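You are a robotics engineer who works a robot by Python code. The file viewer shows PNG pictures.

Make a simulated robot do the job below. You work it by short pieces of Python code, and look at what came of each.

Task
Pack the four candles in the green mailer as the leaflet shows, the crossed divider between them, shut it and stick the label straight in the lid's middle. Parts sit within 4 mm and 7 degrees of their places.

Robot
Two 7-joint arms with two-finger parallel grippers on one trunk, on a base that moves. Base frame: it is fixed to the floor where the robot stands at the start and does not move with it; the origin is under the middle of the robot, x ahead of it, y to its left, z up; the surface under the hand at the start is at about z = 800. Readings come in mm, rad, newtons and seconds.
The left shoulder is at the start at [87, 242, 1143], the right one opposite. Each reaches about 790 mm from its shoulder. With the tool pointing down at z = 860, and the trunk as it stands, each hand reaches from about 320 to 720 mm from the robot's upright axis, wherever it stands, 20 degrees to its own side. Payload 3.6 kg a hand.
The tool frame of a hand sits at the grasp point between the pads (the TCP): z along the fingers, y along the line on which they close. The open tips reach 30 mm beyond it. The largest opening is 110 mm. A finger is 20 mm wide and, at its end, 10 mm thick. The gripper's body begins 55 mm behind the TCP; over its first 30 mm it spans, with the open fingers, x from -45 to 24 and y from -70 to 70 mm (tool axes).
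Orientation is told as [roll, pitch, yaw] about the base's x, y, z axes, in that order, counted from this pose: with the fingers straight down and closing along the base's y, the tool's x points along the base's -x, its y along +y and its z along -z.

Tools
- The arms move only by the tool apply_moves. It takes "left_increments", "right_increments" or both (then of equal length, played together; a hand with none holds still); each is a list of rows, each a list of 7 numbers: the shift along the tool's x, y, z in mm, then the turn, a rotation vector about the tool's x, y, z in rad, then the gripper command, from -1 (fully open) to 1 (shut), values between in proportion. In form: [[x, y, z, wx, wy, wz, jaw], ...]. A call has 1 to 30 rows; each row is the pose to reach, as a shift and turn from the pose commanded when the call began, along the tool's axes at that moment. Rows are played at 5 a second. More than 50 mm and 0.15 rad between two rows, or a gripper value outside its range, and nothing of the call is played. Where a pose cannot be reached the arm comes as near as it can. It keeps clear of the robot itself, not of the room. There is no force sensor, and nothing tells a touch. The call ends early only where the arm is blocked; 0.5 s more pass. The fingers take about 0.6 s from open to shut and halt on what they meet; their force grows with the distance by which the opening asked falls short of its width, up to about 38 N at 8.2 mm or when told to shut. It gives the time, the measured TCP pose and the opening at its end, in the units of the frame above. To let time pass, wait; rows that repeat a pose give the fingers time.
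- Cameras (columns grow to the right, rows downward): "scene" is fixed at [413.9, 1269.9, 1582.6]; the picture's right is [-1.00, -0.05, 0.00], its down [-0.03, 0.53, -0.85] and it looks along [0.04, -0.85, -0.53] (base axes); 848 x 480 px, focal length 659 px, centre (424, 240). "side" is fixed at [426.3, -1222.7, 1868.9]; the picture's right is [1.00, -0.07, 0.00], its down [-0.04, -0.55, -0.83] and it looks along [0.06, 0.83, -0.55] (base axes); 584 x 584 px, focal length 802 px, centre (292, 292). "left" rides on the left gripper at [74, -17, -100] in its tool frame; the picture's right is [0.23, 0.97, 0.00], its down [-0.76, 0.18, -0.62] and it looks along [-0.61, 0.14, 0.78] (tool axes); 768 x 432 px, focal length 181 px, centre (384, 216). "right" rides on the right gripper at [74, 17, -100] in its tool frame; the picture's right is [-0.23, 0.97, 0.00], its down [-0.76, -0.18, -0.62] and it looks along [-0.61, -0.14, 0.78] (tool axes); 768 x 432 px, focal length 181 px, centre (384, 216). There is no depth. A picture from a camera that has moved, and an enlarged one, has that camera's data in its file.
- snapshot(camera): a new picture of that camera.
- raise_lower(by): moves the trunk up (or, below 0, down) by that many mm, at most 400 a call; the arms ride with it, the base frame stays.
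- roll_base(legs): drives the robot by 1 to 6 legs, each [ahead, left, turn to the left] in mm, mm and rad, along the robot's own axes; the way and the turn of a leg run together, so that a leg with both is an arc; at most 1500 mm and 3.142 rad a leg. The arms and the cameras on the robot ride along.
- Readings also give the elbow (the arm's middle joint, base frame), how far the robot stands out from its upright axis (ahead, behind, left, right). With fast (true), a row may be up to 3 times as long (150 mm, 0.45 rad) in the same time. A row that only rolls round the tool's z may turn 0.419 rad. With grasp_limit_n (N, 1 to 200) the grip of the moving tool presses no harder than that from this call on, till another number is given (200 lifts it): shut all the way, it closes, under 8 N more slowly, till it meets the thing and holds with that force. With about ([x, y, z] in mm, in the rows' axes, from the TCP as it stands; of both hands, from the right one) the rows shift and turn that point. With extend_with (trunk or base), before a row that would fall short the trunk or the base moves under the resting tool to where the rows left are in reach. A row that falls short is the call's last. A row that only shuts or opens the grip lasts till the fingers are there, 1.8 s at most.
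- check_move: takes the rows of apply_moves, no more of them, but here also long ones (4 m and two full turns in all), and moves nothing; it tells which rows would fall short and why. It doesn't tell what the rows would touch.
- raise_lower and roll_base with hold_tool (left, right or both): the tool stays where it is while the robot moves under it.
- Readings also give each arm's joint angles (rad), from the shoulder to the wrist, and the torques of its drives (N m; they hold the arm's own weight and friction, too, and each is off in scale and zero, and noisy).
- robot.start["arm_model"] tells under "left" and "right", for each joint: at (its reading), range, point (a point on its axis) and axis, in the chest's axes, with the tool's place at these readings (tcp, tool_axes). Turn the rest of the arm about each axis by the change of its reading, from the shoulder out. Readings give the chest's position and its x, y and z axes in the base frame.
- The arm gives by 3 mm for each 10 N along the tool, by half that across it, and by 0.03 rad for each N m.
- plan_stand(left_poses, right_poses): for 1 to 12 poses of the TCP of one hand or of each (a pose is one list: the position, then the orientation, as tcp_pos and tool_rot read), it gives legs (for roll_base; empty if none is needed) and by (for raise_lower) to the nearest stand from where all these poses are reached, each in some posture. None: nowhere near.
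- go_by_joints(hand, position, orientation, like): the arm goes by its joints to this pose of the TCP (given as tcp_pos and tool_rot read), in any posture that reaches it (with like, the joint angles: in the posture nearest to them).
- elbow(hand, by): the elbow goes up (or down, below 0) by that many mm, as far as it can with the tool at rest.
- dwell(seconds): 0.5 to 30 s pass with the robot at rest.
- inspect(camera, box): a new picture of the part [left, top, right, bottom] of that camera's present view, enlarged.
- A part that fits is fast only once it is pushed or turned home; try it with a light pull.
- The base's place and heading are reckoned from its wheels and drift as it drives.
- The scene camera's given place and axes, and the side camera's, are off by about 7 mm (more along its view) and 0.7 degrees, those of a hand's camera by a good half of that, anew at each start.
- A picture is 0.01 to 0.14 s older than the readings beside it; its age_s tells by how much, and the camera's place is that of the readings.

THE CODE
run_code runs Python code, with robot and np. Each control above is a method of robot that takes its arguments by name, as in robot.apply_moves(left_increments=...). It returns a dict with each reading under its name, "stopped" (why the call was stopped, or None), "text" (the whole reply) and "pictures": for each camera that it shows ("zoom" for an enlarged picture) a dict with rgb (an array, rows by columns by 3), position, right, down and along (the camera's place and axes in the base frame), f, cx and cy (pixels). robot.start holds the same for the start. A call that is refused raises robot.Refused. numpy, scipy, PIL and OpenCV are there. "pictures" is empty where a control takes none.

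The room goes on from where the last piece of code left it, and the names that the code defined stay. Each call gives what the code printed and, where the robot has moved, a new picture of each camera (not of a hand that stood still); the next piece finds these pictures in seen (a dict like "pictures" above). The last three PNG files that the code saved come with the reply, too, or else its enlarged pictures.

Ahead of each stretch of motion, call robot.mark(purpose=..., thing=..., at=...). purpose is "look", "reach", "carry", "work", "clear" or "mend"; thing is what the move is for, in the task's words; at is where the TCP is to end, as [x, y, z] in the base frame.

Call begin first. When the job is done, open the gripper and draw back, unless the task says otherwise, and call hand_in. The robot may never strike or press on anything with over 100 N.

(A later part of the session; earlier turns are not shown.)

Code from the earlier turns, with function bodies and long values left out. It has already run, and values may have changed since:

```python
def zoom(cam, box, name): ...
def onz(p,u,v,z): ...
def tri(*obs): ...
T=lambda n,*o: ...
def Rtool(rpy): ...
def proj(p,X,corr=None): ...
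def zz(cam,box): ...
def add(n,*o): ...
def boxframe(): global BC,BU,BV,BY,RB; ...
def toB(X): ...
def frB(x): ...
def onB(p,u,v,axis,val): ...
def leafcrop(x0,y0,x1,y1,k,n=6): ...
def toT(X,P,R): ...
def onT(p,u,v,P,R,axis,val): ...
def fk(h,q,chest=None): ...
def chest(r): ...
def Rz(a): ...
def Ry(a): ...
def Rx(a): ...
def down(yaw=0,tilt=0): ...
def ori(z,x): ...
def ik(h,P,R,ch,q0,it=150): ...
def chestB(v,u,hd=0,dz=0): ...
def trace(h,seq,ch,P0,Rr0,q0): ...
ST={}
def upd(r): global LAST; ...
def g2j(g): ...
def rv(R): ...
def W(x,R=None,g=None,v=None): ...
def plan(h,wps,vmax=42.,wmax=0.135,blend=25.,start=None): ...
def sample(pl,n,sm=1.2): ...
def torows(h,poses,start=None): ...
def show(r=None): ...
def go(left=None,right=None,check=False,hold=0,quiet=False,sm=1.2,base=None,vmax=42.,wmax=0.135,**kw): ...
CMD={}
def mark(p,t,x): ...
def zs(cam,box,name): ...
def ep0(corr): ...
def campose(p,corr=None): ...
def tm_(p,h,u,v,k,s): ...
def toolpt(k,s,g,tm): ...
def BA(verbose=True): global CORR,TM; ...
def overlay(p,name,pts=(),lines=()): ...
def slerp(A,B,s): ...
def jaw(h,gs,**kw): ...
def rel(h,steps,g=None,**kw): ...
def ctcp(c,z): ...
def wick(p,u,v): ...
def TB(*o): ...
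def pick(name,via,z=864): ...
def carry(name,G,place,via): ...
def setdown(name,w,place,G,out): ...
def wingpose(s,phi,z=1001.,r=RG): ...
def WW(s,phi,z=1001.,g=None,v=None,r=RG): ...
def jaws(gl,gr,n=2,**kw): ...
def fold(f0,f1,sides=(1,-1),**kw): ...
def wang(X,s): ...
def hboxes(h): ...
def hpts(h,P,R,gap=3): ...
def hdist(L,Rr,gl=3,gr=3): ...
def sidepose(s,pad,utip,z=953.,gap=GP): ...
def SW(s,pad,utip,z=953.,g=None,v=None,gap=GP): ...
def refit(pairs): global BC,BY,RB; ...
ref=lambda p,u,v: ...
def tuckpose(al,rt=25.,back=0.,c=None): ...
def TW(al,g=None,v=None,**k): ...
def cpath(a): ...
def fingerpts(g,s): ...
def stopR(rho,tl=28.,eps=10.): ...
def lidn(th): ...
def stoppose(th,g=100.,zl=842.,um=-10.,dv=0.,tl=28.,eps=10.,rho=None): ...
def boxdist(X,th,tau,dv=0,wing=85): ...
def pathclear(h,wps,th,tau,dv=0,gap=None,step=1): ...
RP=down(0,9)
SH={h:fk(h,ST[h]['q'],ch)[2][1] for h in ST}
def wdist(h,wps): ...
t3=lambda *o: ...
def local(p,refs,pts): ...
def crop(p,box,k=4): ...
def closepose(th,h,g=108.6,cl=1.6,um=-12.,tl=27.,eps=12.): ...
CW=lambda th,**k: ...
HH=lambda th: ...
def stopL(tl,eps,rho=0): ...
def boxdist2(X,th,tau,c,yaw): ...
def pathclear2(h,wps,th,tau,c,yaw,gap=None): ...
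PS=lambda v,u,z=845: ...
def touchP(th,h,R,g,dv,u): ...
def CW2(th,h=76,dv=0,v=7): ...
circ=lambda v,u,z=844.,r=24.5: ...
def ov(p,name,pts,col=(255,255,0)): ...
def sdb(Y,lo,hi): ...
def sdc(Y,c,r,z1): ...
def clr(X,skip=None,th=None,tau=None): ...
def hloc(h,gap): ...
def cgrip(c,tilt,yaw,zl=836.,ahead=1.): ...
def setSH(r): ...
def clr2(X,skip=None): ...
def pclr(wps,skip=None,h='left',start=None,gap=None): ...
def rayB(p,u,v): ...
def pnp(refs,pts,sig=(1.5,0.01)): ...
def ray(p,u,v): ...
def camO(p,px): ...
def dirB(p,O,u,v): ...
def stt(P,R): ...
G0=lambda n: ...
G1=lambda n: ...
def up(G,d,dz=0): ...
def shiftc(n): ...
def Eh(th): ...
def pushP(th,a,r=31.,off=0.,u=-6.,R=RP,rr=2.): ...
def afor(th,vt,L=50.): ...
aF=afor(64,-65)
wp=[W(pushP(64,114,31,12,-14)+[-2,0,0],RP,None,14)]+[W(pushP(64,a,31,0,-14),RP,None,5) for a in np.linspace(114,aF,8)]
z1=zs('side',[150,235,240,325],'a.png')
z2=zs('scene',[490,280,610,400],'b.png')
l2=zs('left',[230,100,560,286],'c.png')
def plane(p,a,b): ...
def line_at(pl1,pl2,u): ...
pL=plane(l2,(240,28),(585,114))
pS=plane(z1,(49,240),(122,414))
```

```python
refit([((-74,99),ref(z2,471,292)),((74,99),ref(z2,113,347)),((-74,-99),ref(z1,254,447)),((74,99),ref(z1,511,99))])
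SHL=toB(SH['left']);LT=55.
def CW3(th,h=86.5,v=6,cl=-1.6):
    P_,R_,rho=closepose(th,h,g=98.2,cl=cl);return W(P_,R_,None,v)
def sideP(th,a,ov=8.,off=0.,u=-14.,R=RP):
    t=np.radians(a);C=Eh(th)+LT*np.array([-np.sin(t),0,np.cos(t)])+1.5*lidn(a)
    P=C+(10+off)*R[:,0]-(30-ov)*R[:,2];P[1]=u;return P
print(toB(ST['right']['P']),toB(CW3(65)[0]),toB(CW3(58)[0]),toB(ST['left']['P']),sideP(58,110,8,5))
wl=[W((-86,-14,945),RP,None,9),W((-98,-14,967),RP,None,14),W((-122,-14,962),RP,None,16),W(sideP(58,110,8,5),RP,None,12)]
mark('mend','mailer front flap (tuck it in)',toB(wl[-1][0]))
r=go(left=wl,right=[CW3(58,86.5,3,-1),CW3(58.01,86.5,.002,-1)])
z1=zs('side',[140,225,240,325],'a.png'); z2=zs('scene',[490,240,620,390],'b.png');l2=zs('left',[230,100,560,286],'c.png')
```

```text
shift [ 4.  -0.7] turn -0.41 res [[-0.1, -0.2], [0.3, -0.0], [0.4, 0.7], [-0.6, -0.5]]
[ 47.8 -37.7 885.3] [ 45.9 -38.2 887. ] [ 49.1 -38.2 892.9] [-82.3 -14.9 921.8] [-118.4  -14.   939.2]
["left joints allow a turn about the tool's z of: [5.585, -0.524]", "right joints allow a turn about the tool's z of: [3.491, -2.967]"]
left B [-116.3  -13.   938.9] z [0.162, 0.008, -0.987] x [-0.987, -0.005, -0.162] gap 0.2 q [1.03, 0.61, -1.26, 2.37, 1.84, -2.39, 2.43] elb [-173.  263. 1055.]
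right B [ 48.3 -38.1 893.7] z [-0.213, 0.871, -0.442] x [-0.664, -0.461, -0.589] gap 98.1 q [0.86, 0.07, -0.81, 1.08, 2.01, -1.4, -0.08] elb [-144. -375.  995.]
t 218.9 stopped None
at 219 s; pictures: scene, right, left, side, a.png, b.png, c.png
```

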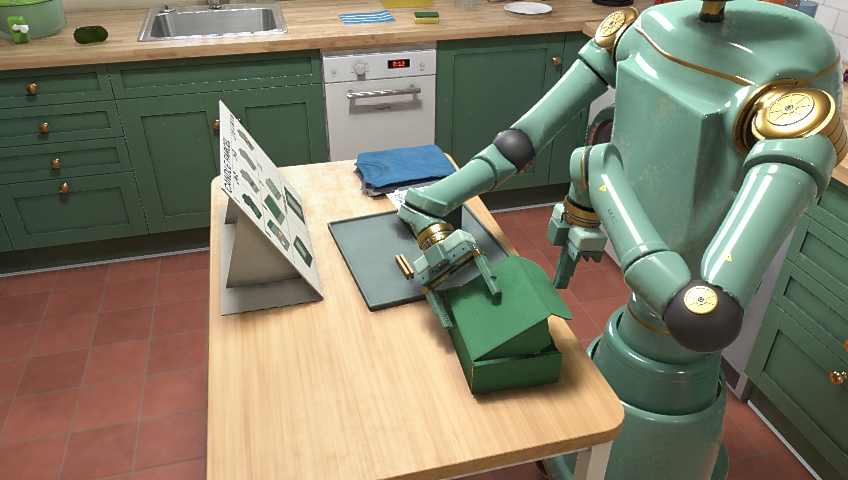

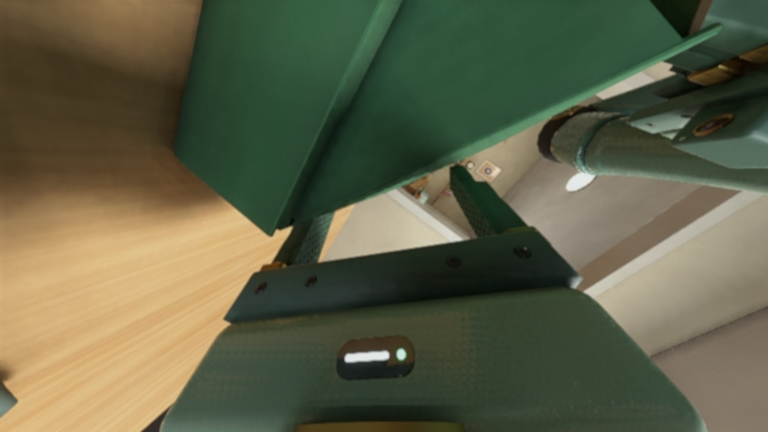

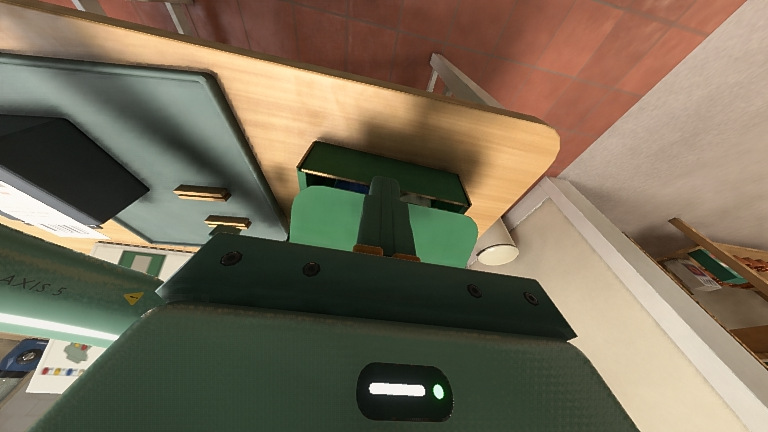

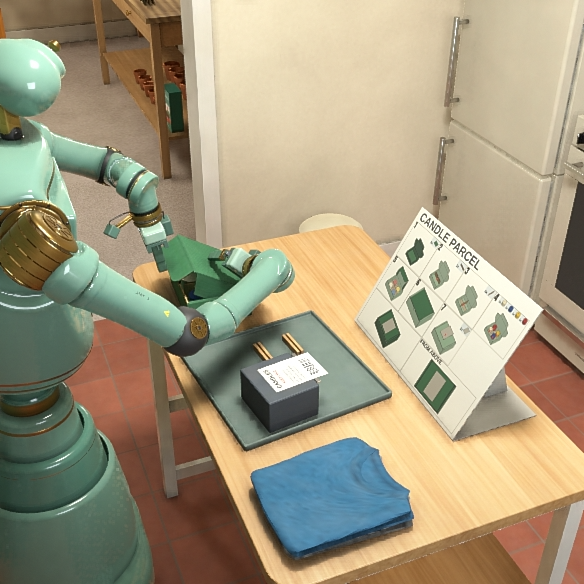

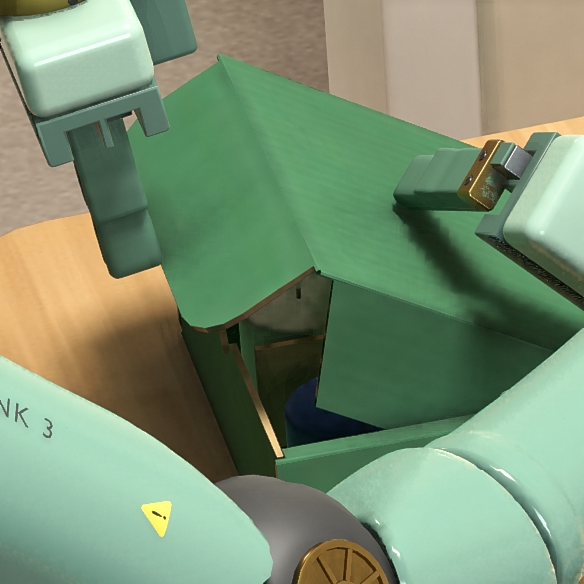

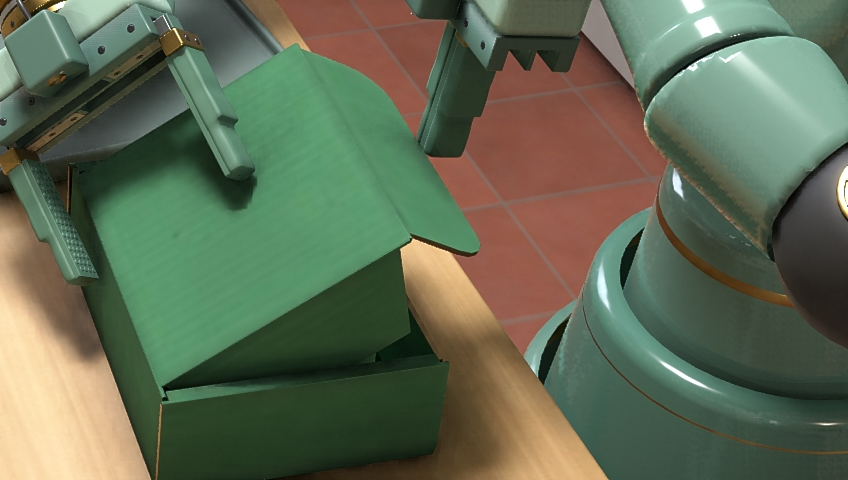

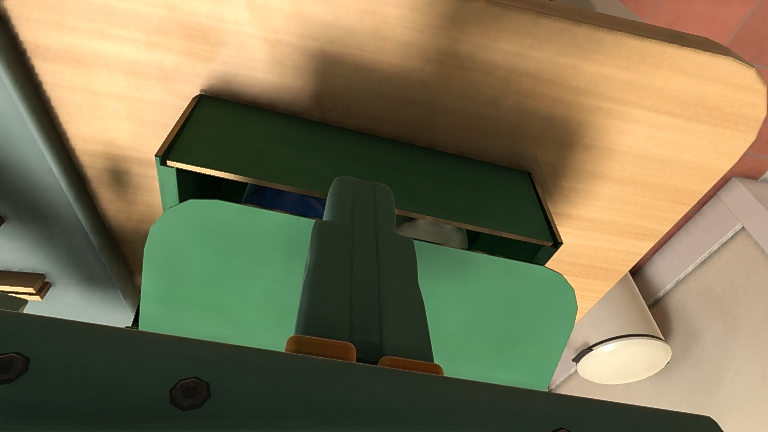

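```python
print('FL',ref(z2,448,362),'BL',ref(z2,162,403),'FR',ref(z1,276,461))
print('lidL',TB((z1,219,56),(z2,411,239)),'lidR',TB((z1,317,269),(z2,297,45)),Eh(58))
pL=plane(l2,(215,199),(545,266));pS=plane(z1,(130,140),(181,316));pC=plane(z2,(388,94),(479,243))
T_=line_at(pL,pS,-14);print('tip',T_,line_at(pC,pS,-14))
P,R=toB(ST['left']['P']),RB.T@ST['left']['R'];print('tip in tool',(T_-P)@R)
print('cream',onB(z1,298,289,2,849.4),'short front',onB(z1,256,345,2,850.5))
```

```text
FL [-75.1  99.4 863.2] BL [ 72.5  97.5 863.2] FR [-77.6 -97.1 863.2]
lidL ([-52.0, 87.4, 936.1], [0.0, 0.0]) lidR ([-53.6, -84.4, 936.5], [0.3, 0.3]) [-47.9   0.  937.2]
tip [-98.2 -14.  906.3] [-99.2 -14.  912.3]
tip in tool [-12.5  -1.4  35.1]
cream [-36.3  41.3 849.4] short front [-62.4   4.2 850.5]
at 219 s; pictures: none, as the robot has not moved
```

```python
ya=zs('side',[165,262,205,302],'a.png');yb=zs('scene',[535,300,585,330],'b.png')
```

```text
at 219 s; pictures: a.png, b.png
```

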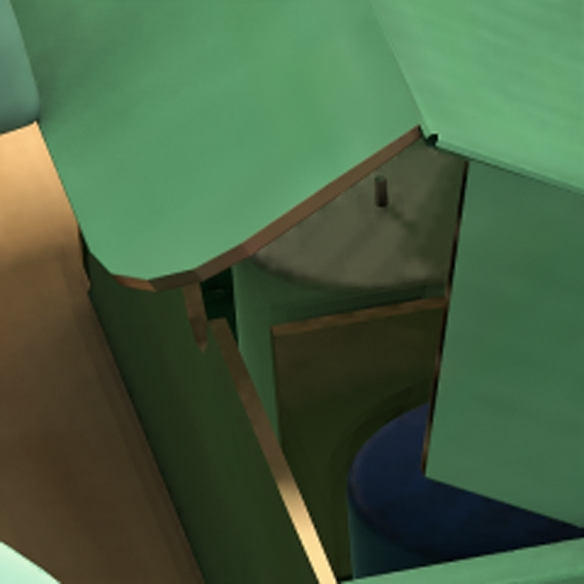

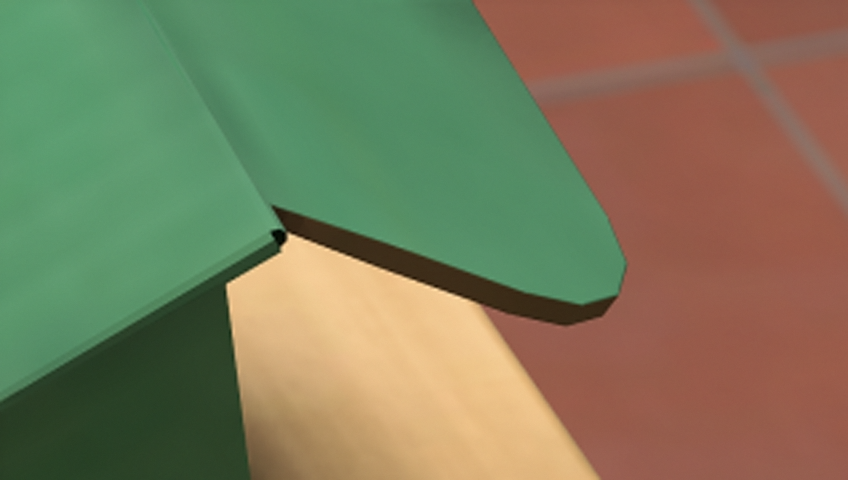

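```python
a1,a2=onB(ya,418,126,1,-81.),onB(ya,243,243,1,-81.);b1,b2=onB(yb,272,206,1,83.),onB(yb,520,291,1,83.)
for p,q in((a1,a2),(b1,b2)): d=q-p;print(p,q,'a',np.degrees(np.arctan2(-d[0],d[2])).round(1),np.linalg.norm(d).round(1))
m1,m2=(a1+b1)/2,(a2+b2)/2;d=(m2-m1);d[1]=0;d/=np.linalg.norm(d);n=np.array([d[2],0,-d[0]])
for nm,pl in(('side',plane(ya,(0,15),(88,252))),('scene',plane(yb,(475,0),(608,217))),('left',pL)):
    T_=line_at((n,m1),pl,0);print(nm,T_,np.linalg.norm((T_-m1)[[0,2]]).round(1))
print('cream',onB(ya,380,178,2,849.4),'short',onB(ya,272,330,2,850.5),'notchR',ref(ya,217,320))
```

```text
[-54.6 -81.  935.8] [-82.4 -81.  920.8] a 118.3 31.6
[-53.1  83.  936. ] [-80.7  83.  920.7] a 119.0 31.5
side [-100.4    0.   910.5] 53.0
scene [-101.6    0.   909.8] 54.4
left [-101.4    0.   909.9] 54.1
cream [-36.   42.6 849.4] short [-63.3   2.1 850.5] notchR [-74.5 -11.7 863.2]
at 219 s; pictures: none, as the robot has not moved
```

```python
refit([((-74,99),ref(z2,448,362)),((74,99),ref(z2,162,403)),((-74,-99),ref(z1,276,461))])
TH1=59.2;aF=afor(TH1,-63.,LT);print(aF)
wl=[W(sideP(TH1,118.7,8,3.5),RP,None,6)]+[W(sideP(TH1,a,ov),RP,None,4.5) for a,ov in zip(np.linspace(118.7,aF,9),np.linspace(8.5,11,9))]
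print(toB(ST['left']['P']),[toB(w[0]).round(0) for w in wl])
mark('work','mailer front flap (tuck it in)',toB(wl[-1][0]))
r=go(left=wl)
z1=zs('side',[150,235,240,325],'a.png'); z2=zs('scene',[490,280,610,400],'b.png');l2=zs('left',[230,100,560,286],'c.png')
```

```text
shift [-2.5 -0.1] turn -0.78 res [[0.1, -0.5], [-0.3, -0.4], [0.3, 0.9]]
165.76153940810707
[-113.5  -14.4  938.9] [array([-115.,  -14.,  929.]), array([-112.,  -14.,  929.]), array([-109.,  -14.,  924.]), array([-105.,  -14.,  919.]), array([-102.,  -14.,  915.]), array([-97., -14., 911.]), array([-93., -14., 907.]), array([-88., -14., 904.]), array([-83., -14., 901.]), array([-77., -14., 899.])]
["left joints allow a turn about the tool's z of: [5.236, -0.873]"]
left B [-83.5 -16.1 900. ] z [0.142, -0.004, -0.99] x [-0.99, 0.004, -0.142] gap 0.2 q [0.9, 0.58, -1.18, 2.21, 1.66, -2.28, 2.14] elb [-193.  253. 1027.]
right B [ 54.2 -40.1 893.7] z [-0.212, 0.869, -0.448] x [-0.649, -0.468, -0.6] gap 99.3 q [0.86, 0.08, -0.81, 1.09, 1.99, -1.39, -0.09] elb [-135. -378.  993.]
t 222.2 stopped None
at 222 s; pictures: scene, right, left, side, a.png, b.png, c.png
```

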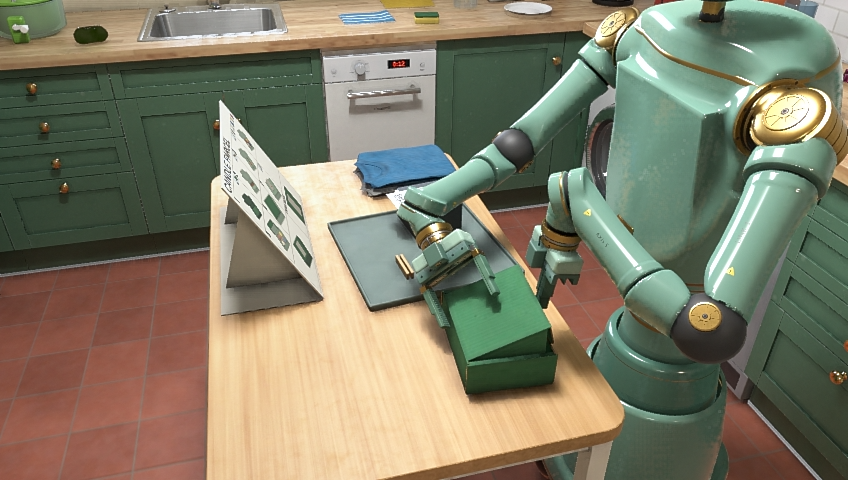

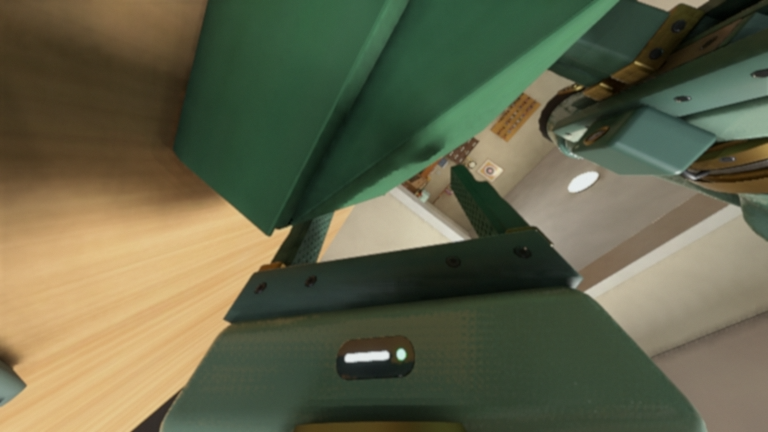

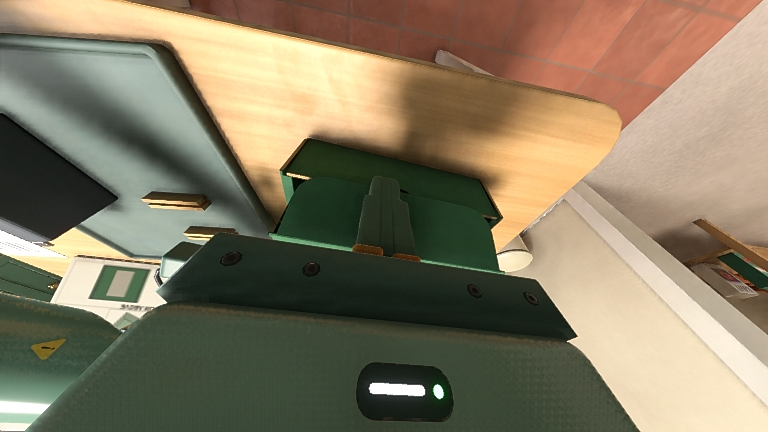

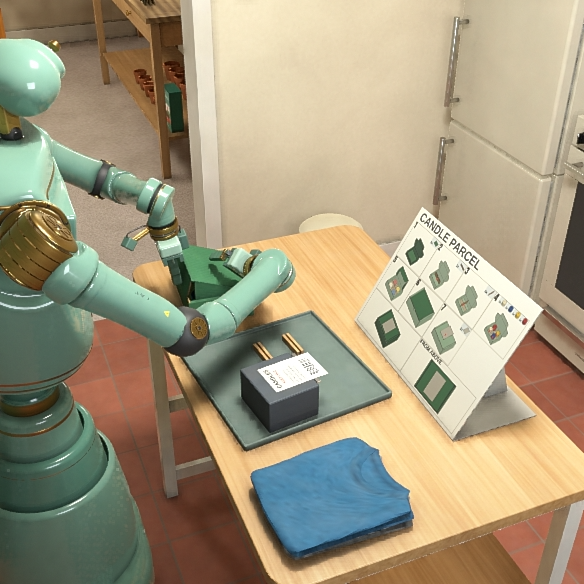

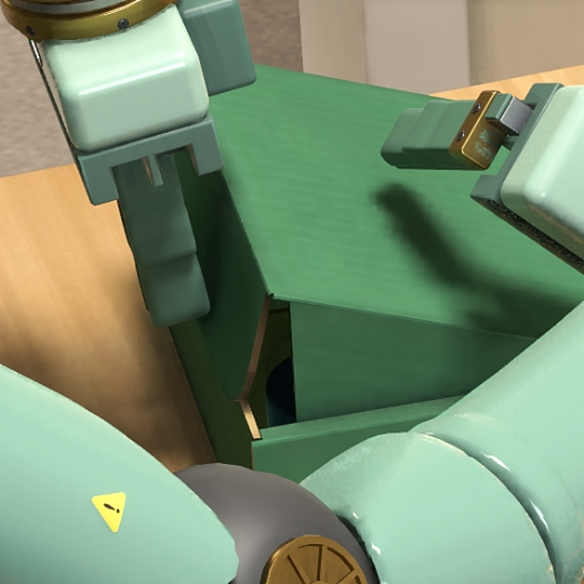

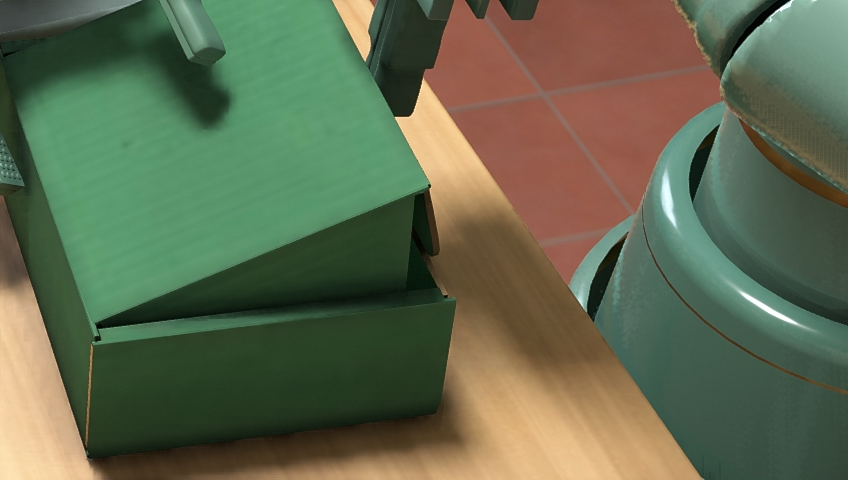

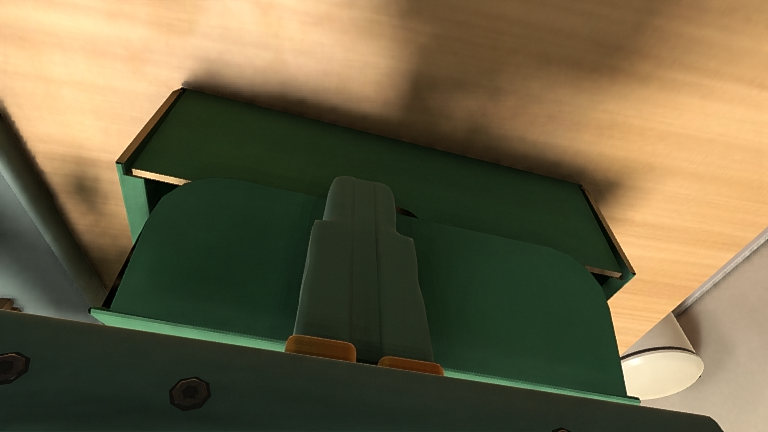

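```python
print('FL',TB((z2,455,300),(l2,635,274)),'FR',TB((z1,252,442),(l2,115,162)),'BL',ref(z2,93,344),'BLbottom',onB(z2,87,457,2,801.5),'FLbottom',onB(z2,441,412,2,801.5))
print('lidL',TB((z2,430,186),(l2,641,402)),'lidR',TB((z1,269,295),(l2,90,310)))
ya=zs('side',[172,275,202,310],'a.png');yb=zs('scene',[530,322,570,358],'b.png');yc=zs('left',[270,160,350,205],'c.png')
print(ST['left']['tau'],ST['right']['tau'])
```

```text
FL ([-65.2, 100.4, 862.5], [0.1, 0.1]) FR ([-70.9, -98.4, 864.2], [1.0, 1.0]) BL [ 82.7  97.  863.2] BLbottom [ 82.7  96.6 801.5] FLbottom [-66.1 100.9 801.5]
lidL ([-53.3, 88.5, 913.5], [0.2, 0.2]) lidR ([-58.7, -86.7, 914.3], [0.6, 0.6])
[14.4  1.   7.8 -0.  -2.8 -1.6  0.1] [10.4 -8.7  1.5  8.9  2.3 -0.7  0.6]
at 222 s; pictures: a.png, b.png, c.png
```

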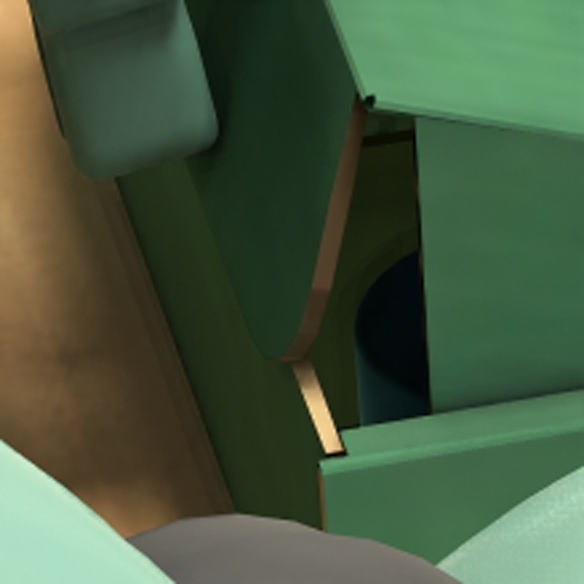

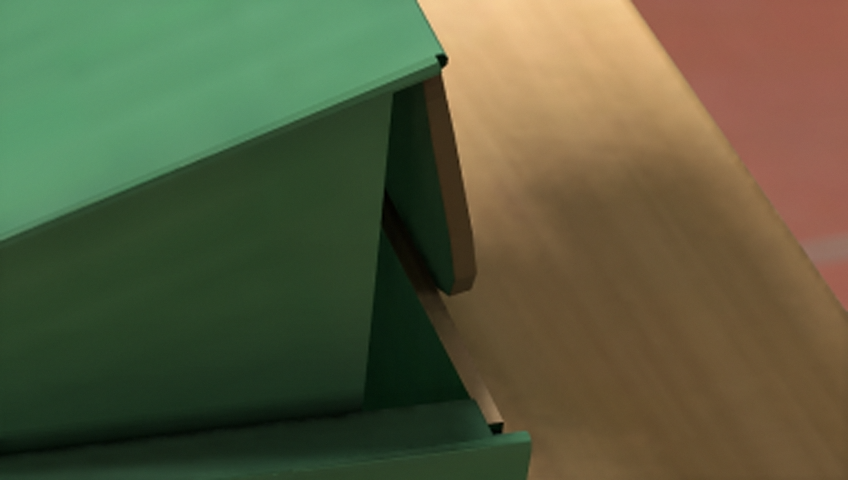

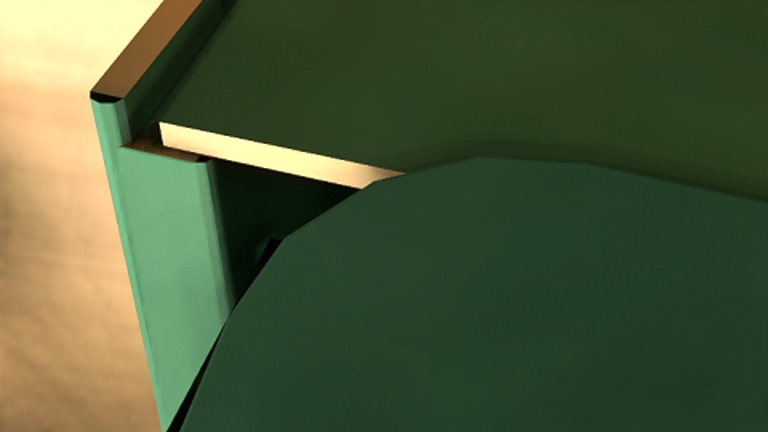

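```python
wl=[W((-85.6,-14,901),RP,None,4),W((-84.5,-14,908),RP,None,4),W((-80,-14,912.5),RP,None,4),W((-73.5,-14,912.5),RP,None,3.5)]
mark('mend','mailer front flap (tuck it in)',toB(wl[-1][0]))
r=go(left=wl,base={'left':CMD['left']})
z1=zs('side',[150,235,240,325],'a.png'); z2=zs('scene',[490,280,610,400],'b.png');l2=zs('left',[230,100,560,286],'c.png');print(ST['left']['tau'],ST['right']['tau'])
```

```text
["left joints allow a turn about the tool's z of: [5.236, -0.873]"]
left B [-74.4 -15.1 910.9] z [0.154, -0.006, -0.988] x [-0.988, 0.003, -0.154] gap 0.2 q [0.92, 0.58, -1.16, 2.2, 1.7, -2.3, 2.15] elb [-189.  251. 1031.]
right B [ 53.3 -37.9 893.8] z [-0.222, 0.868, -0.444] x [-0.657, -0.469, -0.59] gap 98.4 q [0.86, 0.07, -0.81, 1.08, 2.01, -1.4, -0.08] elb [-135. -378.  993.]
t 224.4 stopped None
[11.7  0.1  5.4  2.6 -0.6 -0.4  0.1] [13.1 -6.1  3.6  6.5  1.  -0.1  0.1]
at 224 s; pictures: scene, left, side, a.png, b.png, c.png
```

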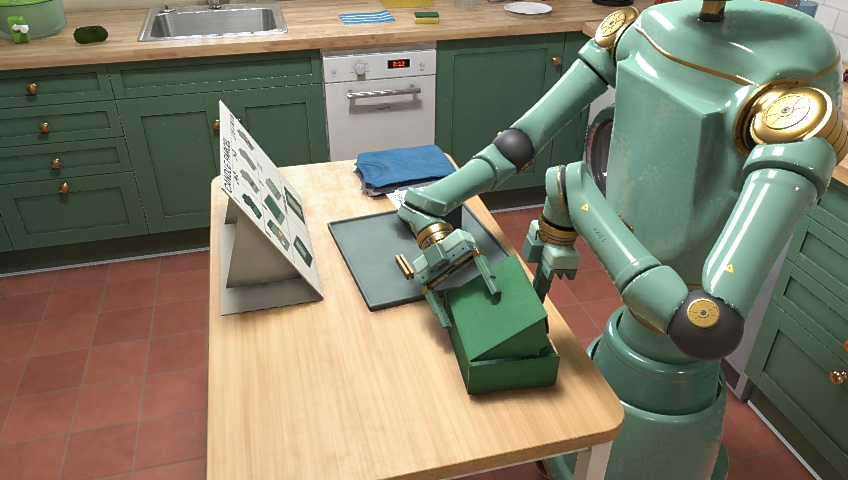

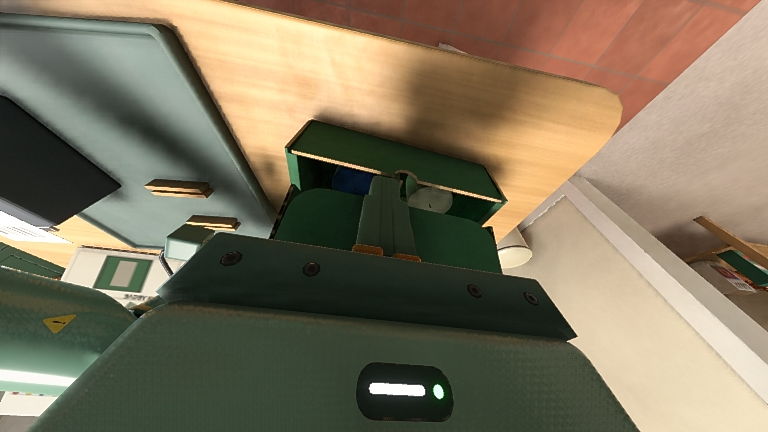

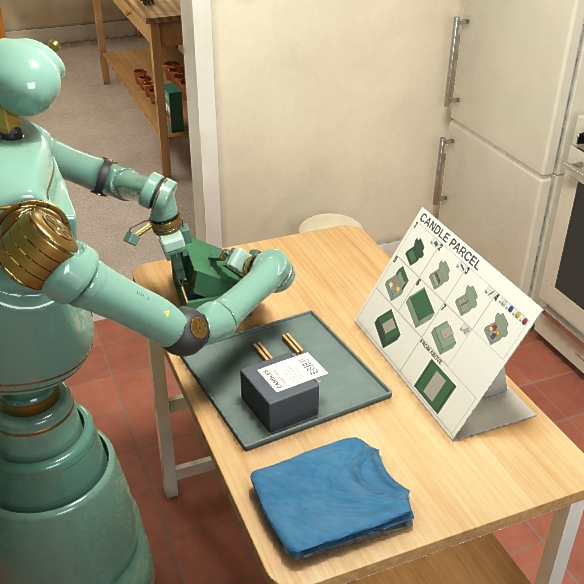

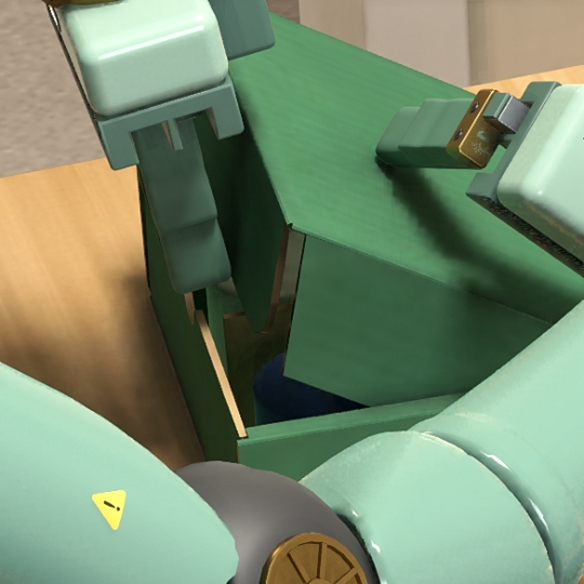

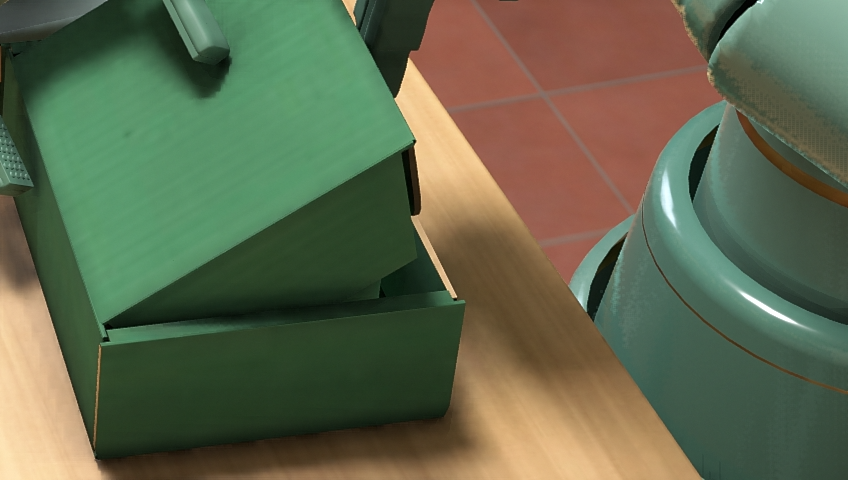

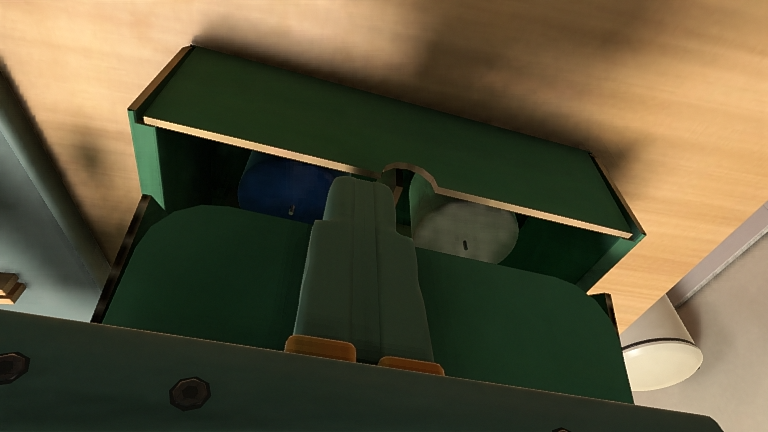

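```python
FLm,FRm=TB((z2,465,302),(l2,646,235)),TB((z1,238,440),(l2,127,109));BLm=ref(z2,102,344);print(FLm,FRm,BLm)
refit([((-74,99),FLm[0]),((-74,-99),FRm[0]),((74,99),BLm)]);SHL=toB(SH['left'])
print('lidL',onB(z2,415,142,1,88),'lidR',onB(z1,289,224,1,-88),Eh(59.5))
ya=zs('side',[175,265,205,300],'a.png');l3=zs('left',[330,160,458,232],'b.png')
a1,a2=onB(z1,285,225,1,-82.),onB(z1,273,300,1,-82.);d=a2-a1;print(a1,a2,np.degrees(np.arctan2(-d[0],d[2])))
o=pnp([(l2,(646,235),(-74,99,863.2)),(l2,(127,109),(-74,-99,863.2)),(l2,(190,45),(-74,-99,801.5)),(l2,(590,151),(-74,99,801.5))],
  {'cream':(l2,(465.5,248),849.4),'blue':(l2,(291,213),849.4),'shortfront':(l2,(399,188),850.5)})
show()
```

```text
([-68.5, 103.0, 863.1], [0.1, 0.1]) ([-75.3, -96.3, 864.6], [1.0, 1.0]) [ 79.2  97.6 863.2]
shift [2. 1.] turn -1.88 res [[0.2, 0.6], [-0.1, -0.8], [-0.0, 0.1]]
lidL [-48.8  88.  938.5] lidR [-48.7 -88.  940.6] [-49.9   0.  934.1]
[-49.1 -82.  936.7] [-55.  -82.  907.7] 168.42183789271348
O [-159.8  -36.5  993.8] dO [1.4 0.6 0.8] rot [ 0.1  0.6 -0.1] res [0.9 0.8 1.  1.1]
{'cream': [-35.0, 41.3], 'blue': [-33.3, -41.5], 'shortfront': [-60.0, 0.2]}
left B [-75.8 -18.6 910.9] z [0.154, -0.001, -0.988] x [-0.988, -0.03, -0.154] gap 0.2 q [0.92, 0.58, -1.16, 2.2, 1.7, -2.3, 2.15] elb [-199.  244. 1031.]
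right B [ 52.5 -37.1 893.8] z [-0.25, 0.861, -0.444] x [-0.641, -0.491, -0.59] gap 98.4 q [0.86, 0.07, -0.81, 1.08, 2.01, -1.4, -0.08] elb [-124. -383.  993.]
t 224.4 stopped None
at 224 s; pictures: a.png, b.png
```

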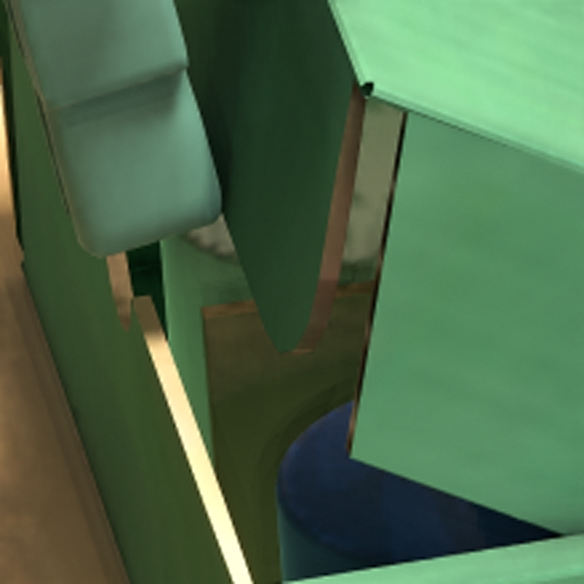

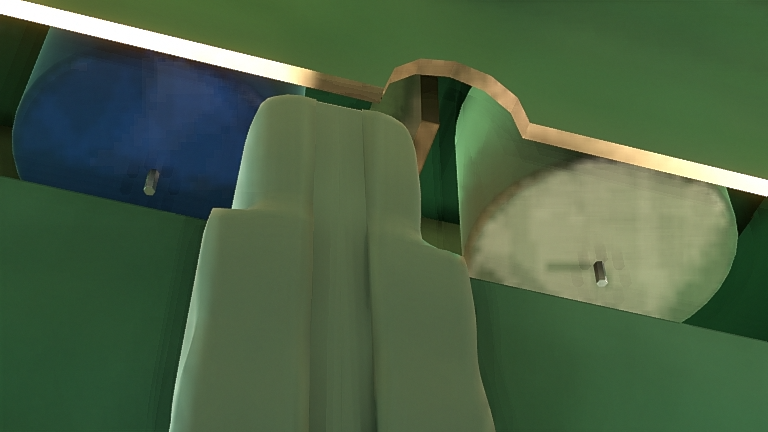

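```python
Pc_,Rc_=toB(CMD['right'][0]),RB.T@CMD['right'][1];P0_,R0_,_=closepose(58,86.5,g=98.2,cl=-1);print(Pc_,P0_)
def CWr(th,v=5):
    P_,R_,_=closepose(th,86.5,g=98.2,cl=-1);return W(Pc_+P_-P0_,R_@R0_.T@Rc_,None,v)
Pl_,Rl_=toB(CMD['left'][0]),RB.T@CMD['left'][1];e0=Pl_+30*Rl_[:,2]-10*Rl_[:,0];print(Pl_,e0)
seq=[(61.5,(-62.6,882)),(65,(-63.6,878.5)),(68,(-64.2,874.5)),(71.5,(-65,871)),(75,(-66,869.5))]
def timed(P0,Ps,rows):
    out=[];p=P0
    for q,n in zip(Ps,rows): out.append(max(np.linalg.norm(q-p),1e-3)/n);p=q
    return out
PL=[Pl_+[e[0]-e0[0],0,e[1]-e0[2]] for _,e in seq];PRs=[toB(CWr(t)[0]) for t,_ in seq]
vl=timed(Pl_,PL,[1.6]*5);vr=timed(Pc_,PRs,[1.6]*5)
wl=[W(p,Rl_,None,v) for p,v in zip(PL,vl)];wr=[CWr(t,v) for (t,_),v in zip(seq,vr)]
mark('work','mailer lid (flap in behind the front wall)',PRs[-1])
r=go(left=wl,right=wr,base={'left':CMD['left'],'right':CMD['right']})
z1=zs('side',[150,235,240,325],'a.png'); z2=zs('scene',[490,280,610,400],'b.png');l2=zs('left',[230,100,560,286],'c.png');print(ST['left']['tau'],ST['right']['tau'])
```

```text
[ 51.6 -36.7 893.2] [ 49.4 -38.2 893.2]
[-75.  -17.5 912.5] [-60.5 -17.  884.4]
["left joints allow a turn about the tool's z of: [5.236, -0.873]", "right joints allow a turn about the tool's z of: [3.665, -2.793]"]
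left B [-81.8 -17.4 897.3] z [0.154, -0.001, -0.988] x [-0.988, -0.03, -0.153] gap 0.2 q [0.87, 0.58, -1.17, 2.2, 1.63, -2.27, 2.12] elb [-209.  248. 1020.]
right B [ 44.9 -37.3 879.2] z [-0.251, 0.859, -0.446] x [-0.504, -0.51, -0.697] gap 98.1 q [0.82, 0.06, -0.79, 1.07, 1.97, -1.4, -0.28] elb [-135. -378.  988.]
t 226.8 stopped None
[10.8  0.6  5.6  2.7 -0.7 -0.4  0. ] [11.1 -4.9  2.1  5.5  0.3 -0.3  0.1]
at 227 s; pictures: scene, right, left, side, a.png, b.png, c.png
```

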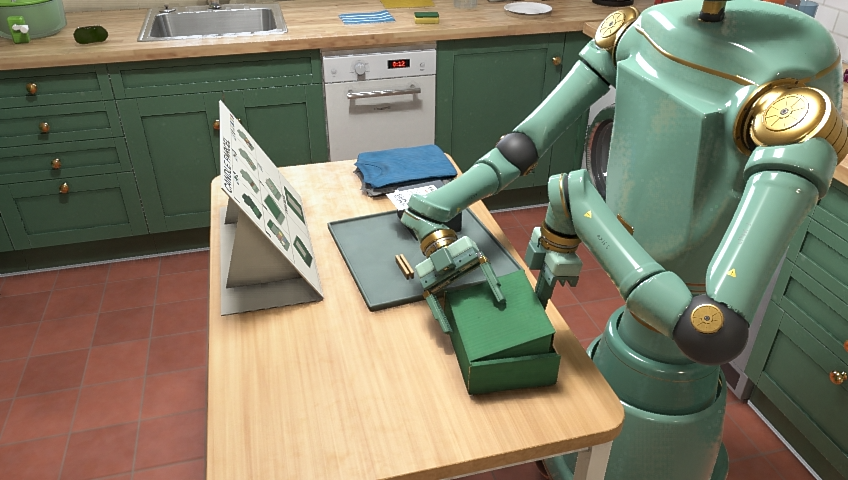

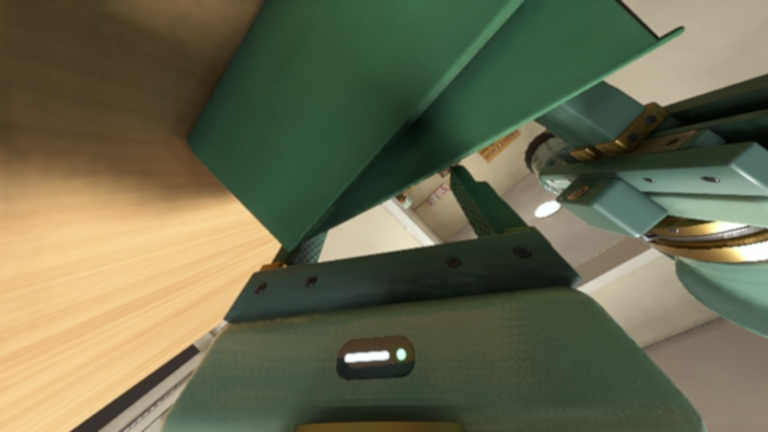

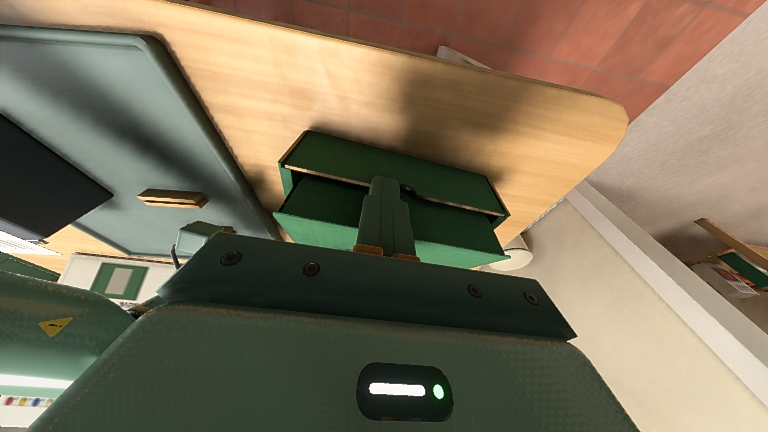

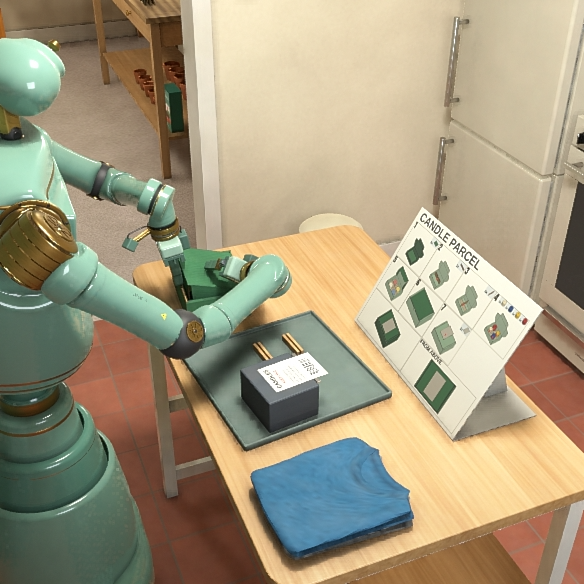

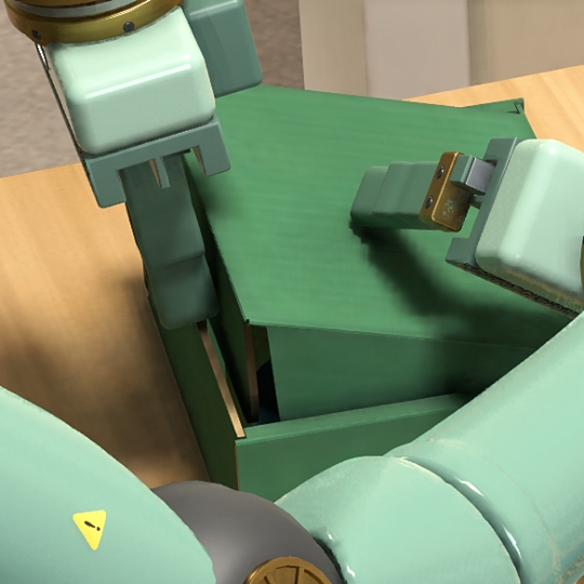

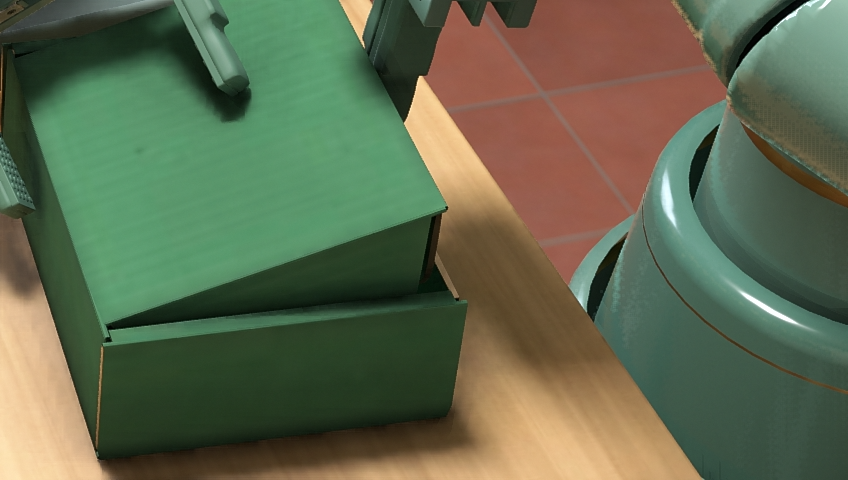

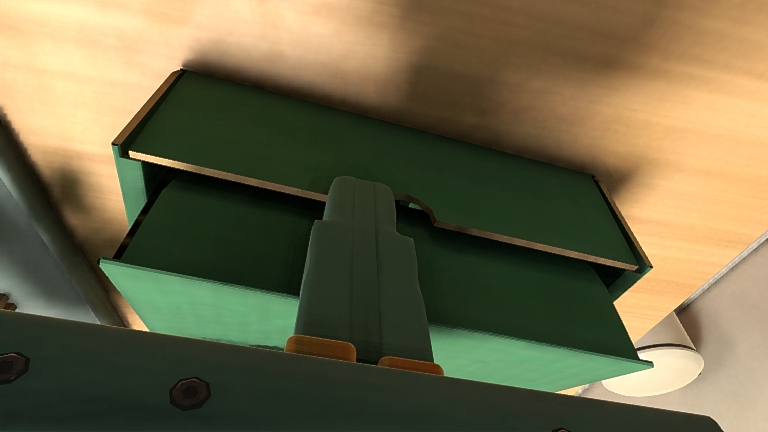

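```python
wl=[W((-91,-15,903),RP,None,9),W((-88,-8,944),RP,None,22),W((-52,-2,944),RP,None,22),W((-50,-2,931.5),RP,None,9),W((-53.5,-2,912),RP,None,8),W((-55,-2,897),RP,None,6),W((-55,-2,891),RP,None,3)]
Rr_=(toB(ST['right']['P']),RB.T@ST['right']['R']);print([hdist((toB(w[0]),RP),Rr_,.3,98) for w in wl]);pathclear('left',wl[:3],74,104,gap=.3)
mark('work','mailer lid (press it home)',(-55,-2,891))
r=go(left=wl,hold=1)
z1=zs('side',[150,235,240,325],'a.png'); z2=zs('scene',[450,280,590,400],'b.png');l2=zs('left',[230,100,560,286],'c.png');print(ST['left']['tau'],ST['right']['tau'])
```

```text
[np.float64(61.9), np.float64(62.0), np.float64(31.0), np.float64(22.2), np.float64(23.6), np.float64(27.4), np.float64(27.6)]
left {'body': [7.8, 17.2, 36.7, 49.8, 49.8, 49.8], 'lid': [7.8, 12.7, 8.7, 11.7, 9.9, 11.6], 'wings': [55.2, 59.8, 66.3, 70.1, 72.8, 74.1], 'tuck': [3.8, 9.1, 9.0, 13.4, 11.6, 12.9], 'minz': [868.1, 877.0, 897.0, 911.5, 912.8, 912.8]}
["left joints allow a turn about the tool's z of: [4.887, -1.047]"]
left B [-53.5  -2.1 890.6] z [0.159, 0.001, -0.987] x [-0.987, -0.001, -0.159] gap 0.2 q [0.84, 0.59, -1.08, 2.12, 1.59, -2.24, 1.94] elb [-213.  248. 1017.]
right B [ 43.2 -36.8 877.7] z [-0.252, 0.855, -0.452] x [-0.504, -0.515, -0.693] gap 97.9 q [0.82, 0.06, -0.79, 1.07, 1.97, -1.4, -0.28] elb [-132. -382.  986.]
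t 230.1 stopped None
[ 9.7  0.7  4.7  2.5 -0.2 -0.  -0. ] [13.8 -5.5  3.8  6.6  0.9  0.3  0.1]
at 230 s; pictures: scene, left, side, a.png, b.png, c.png
```

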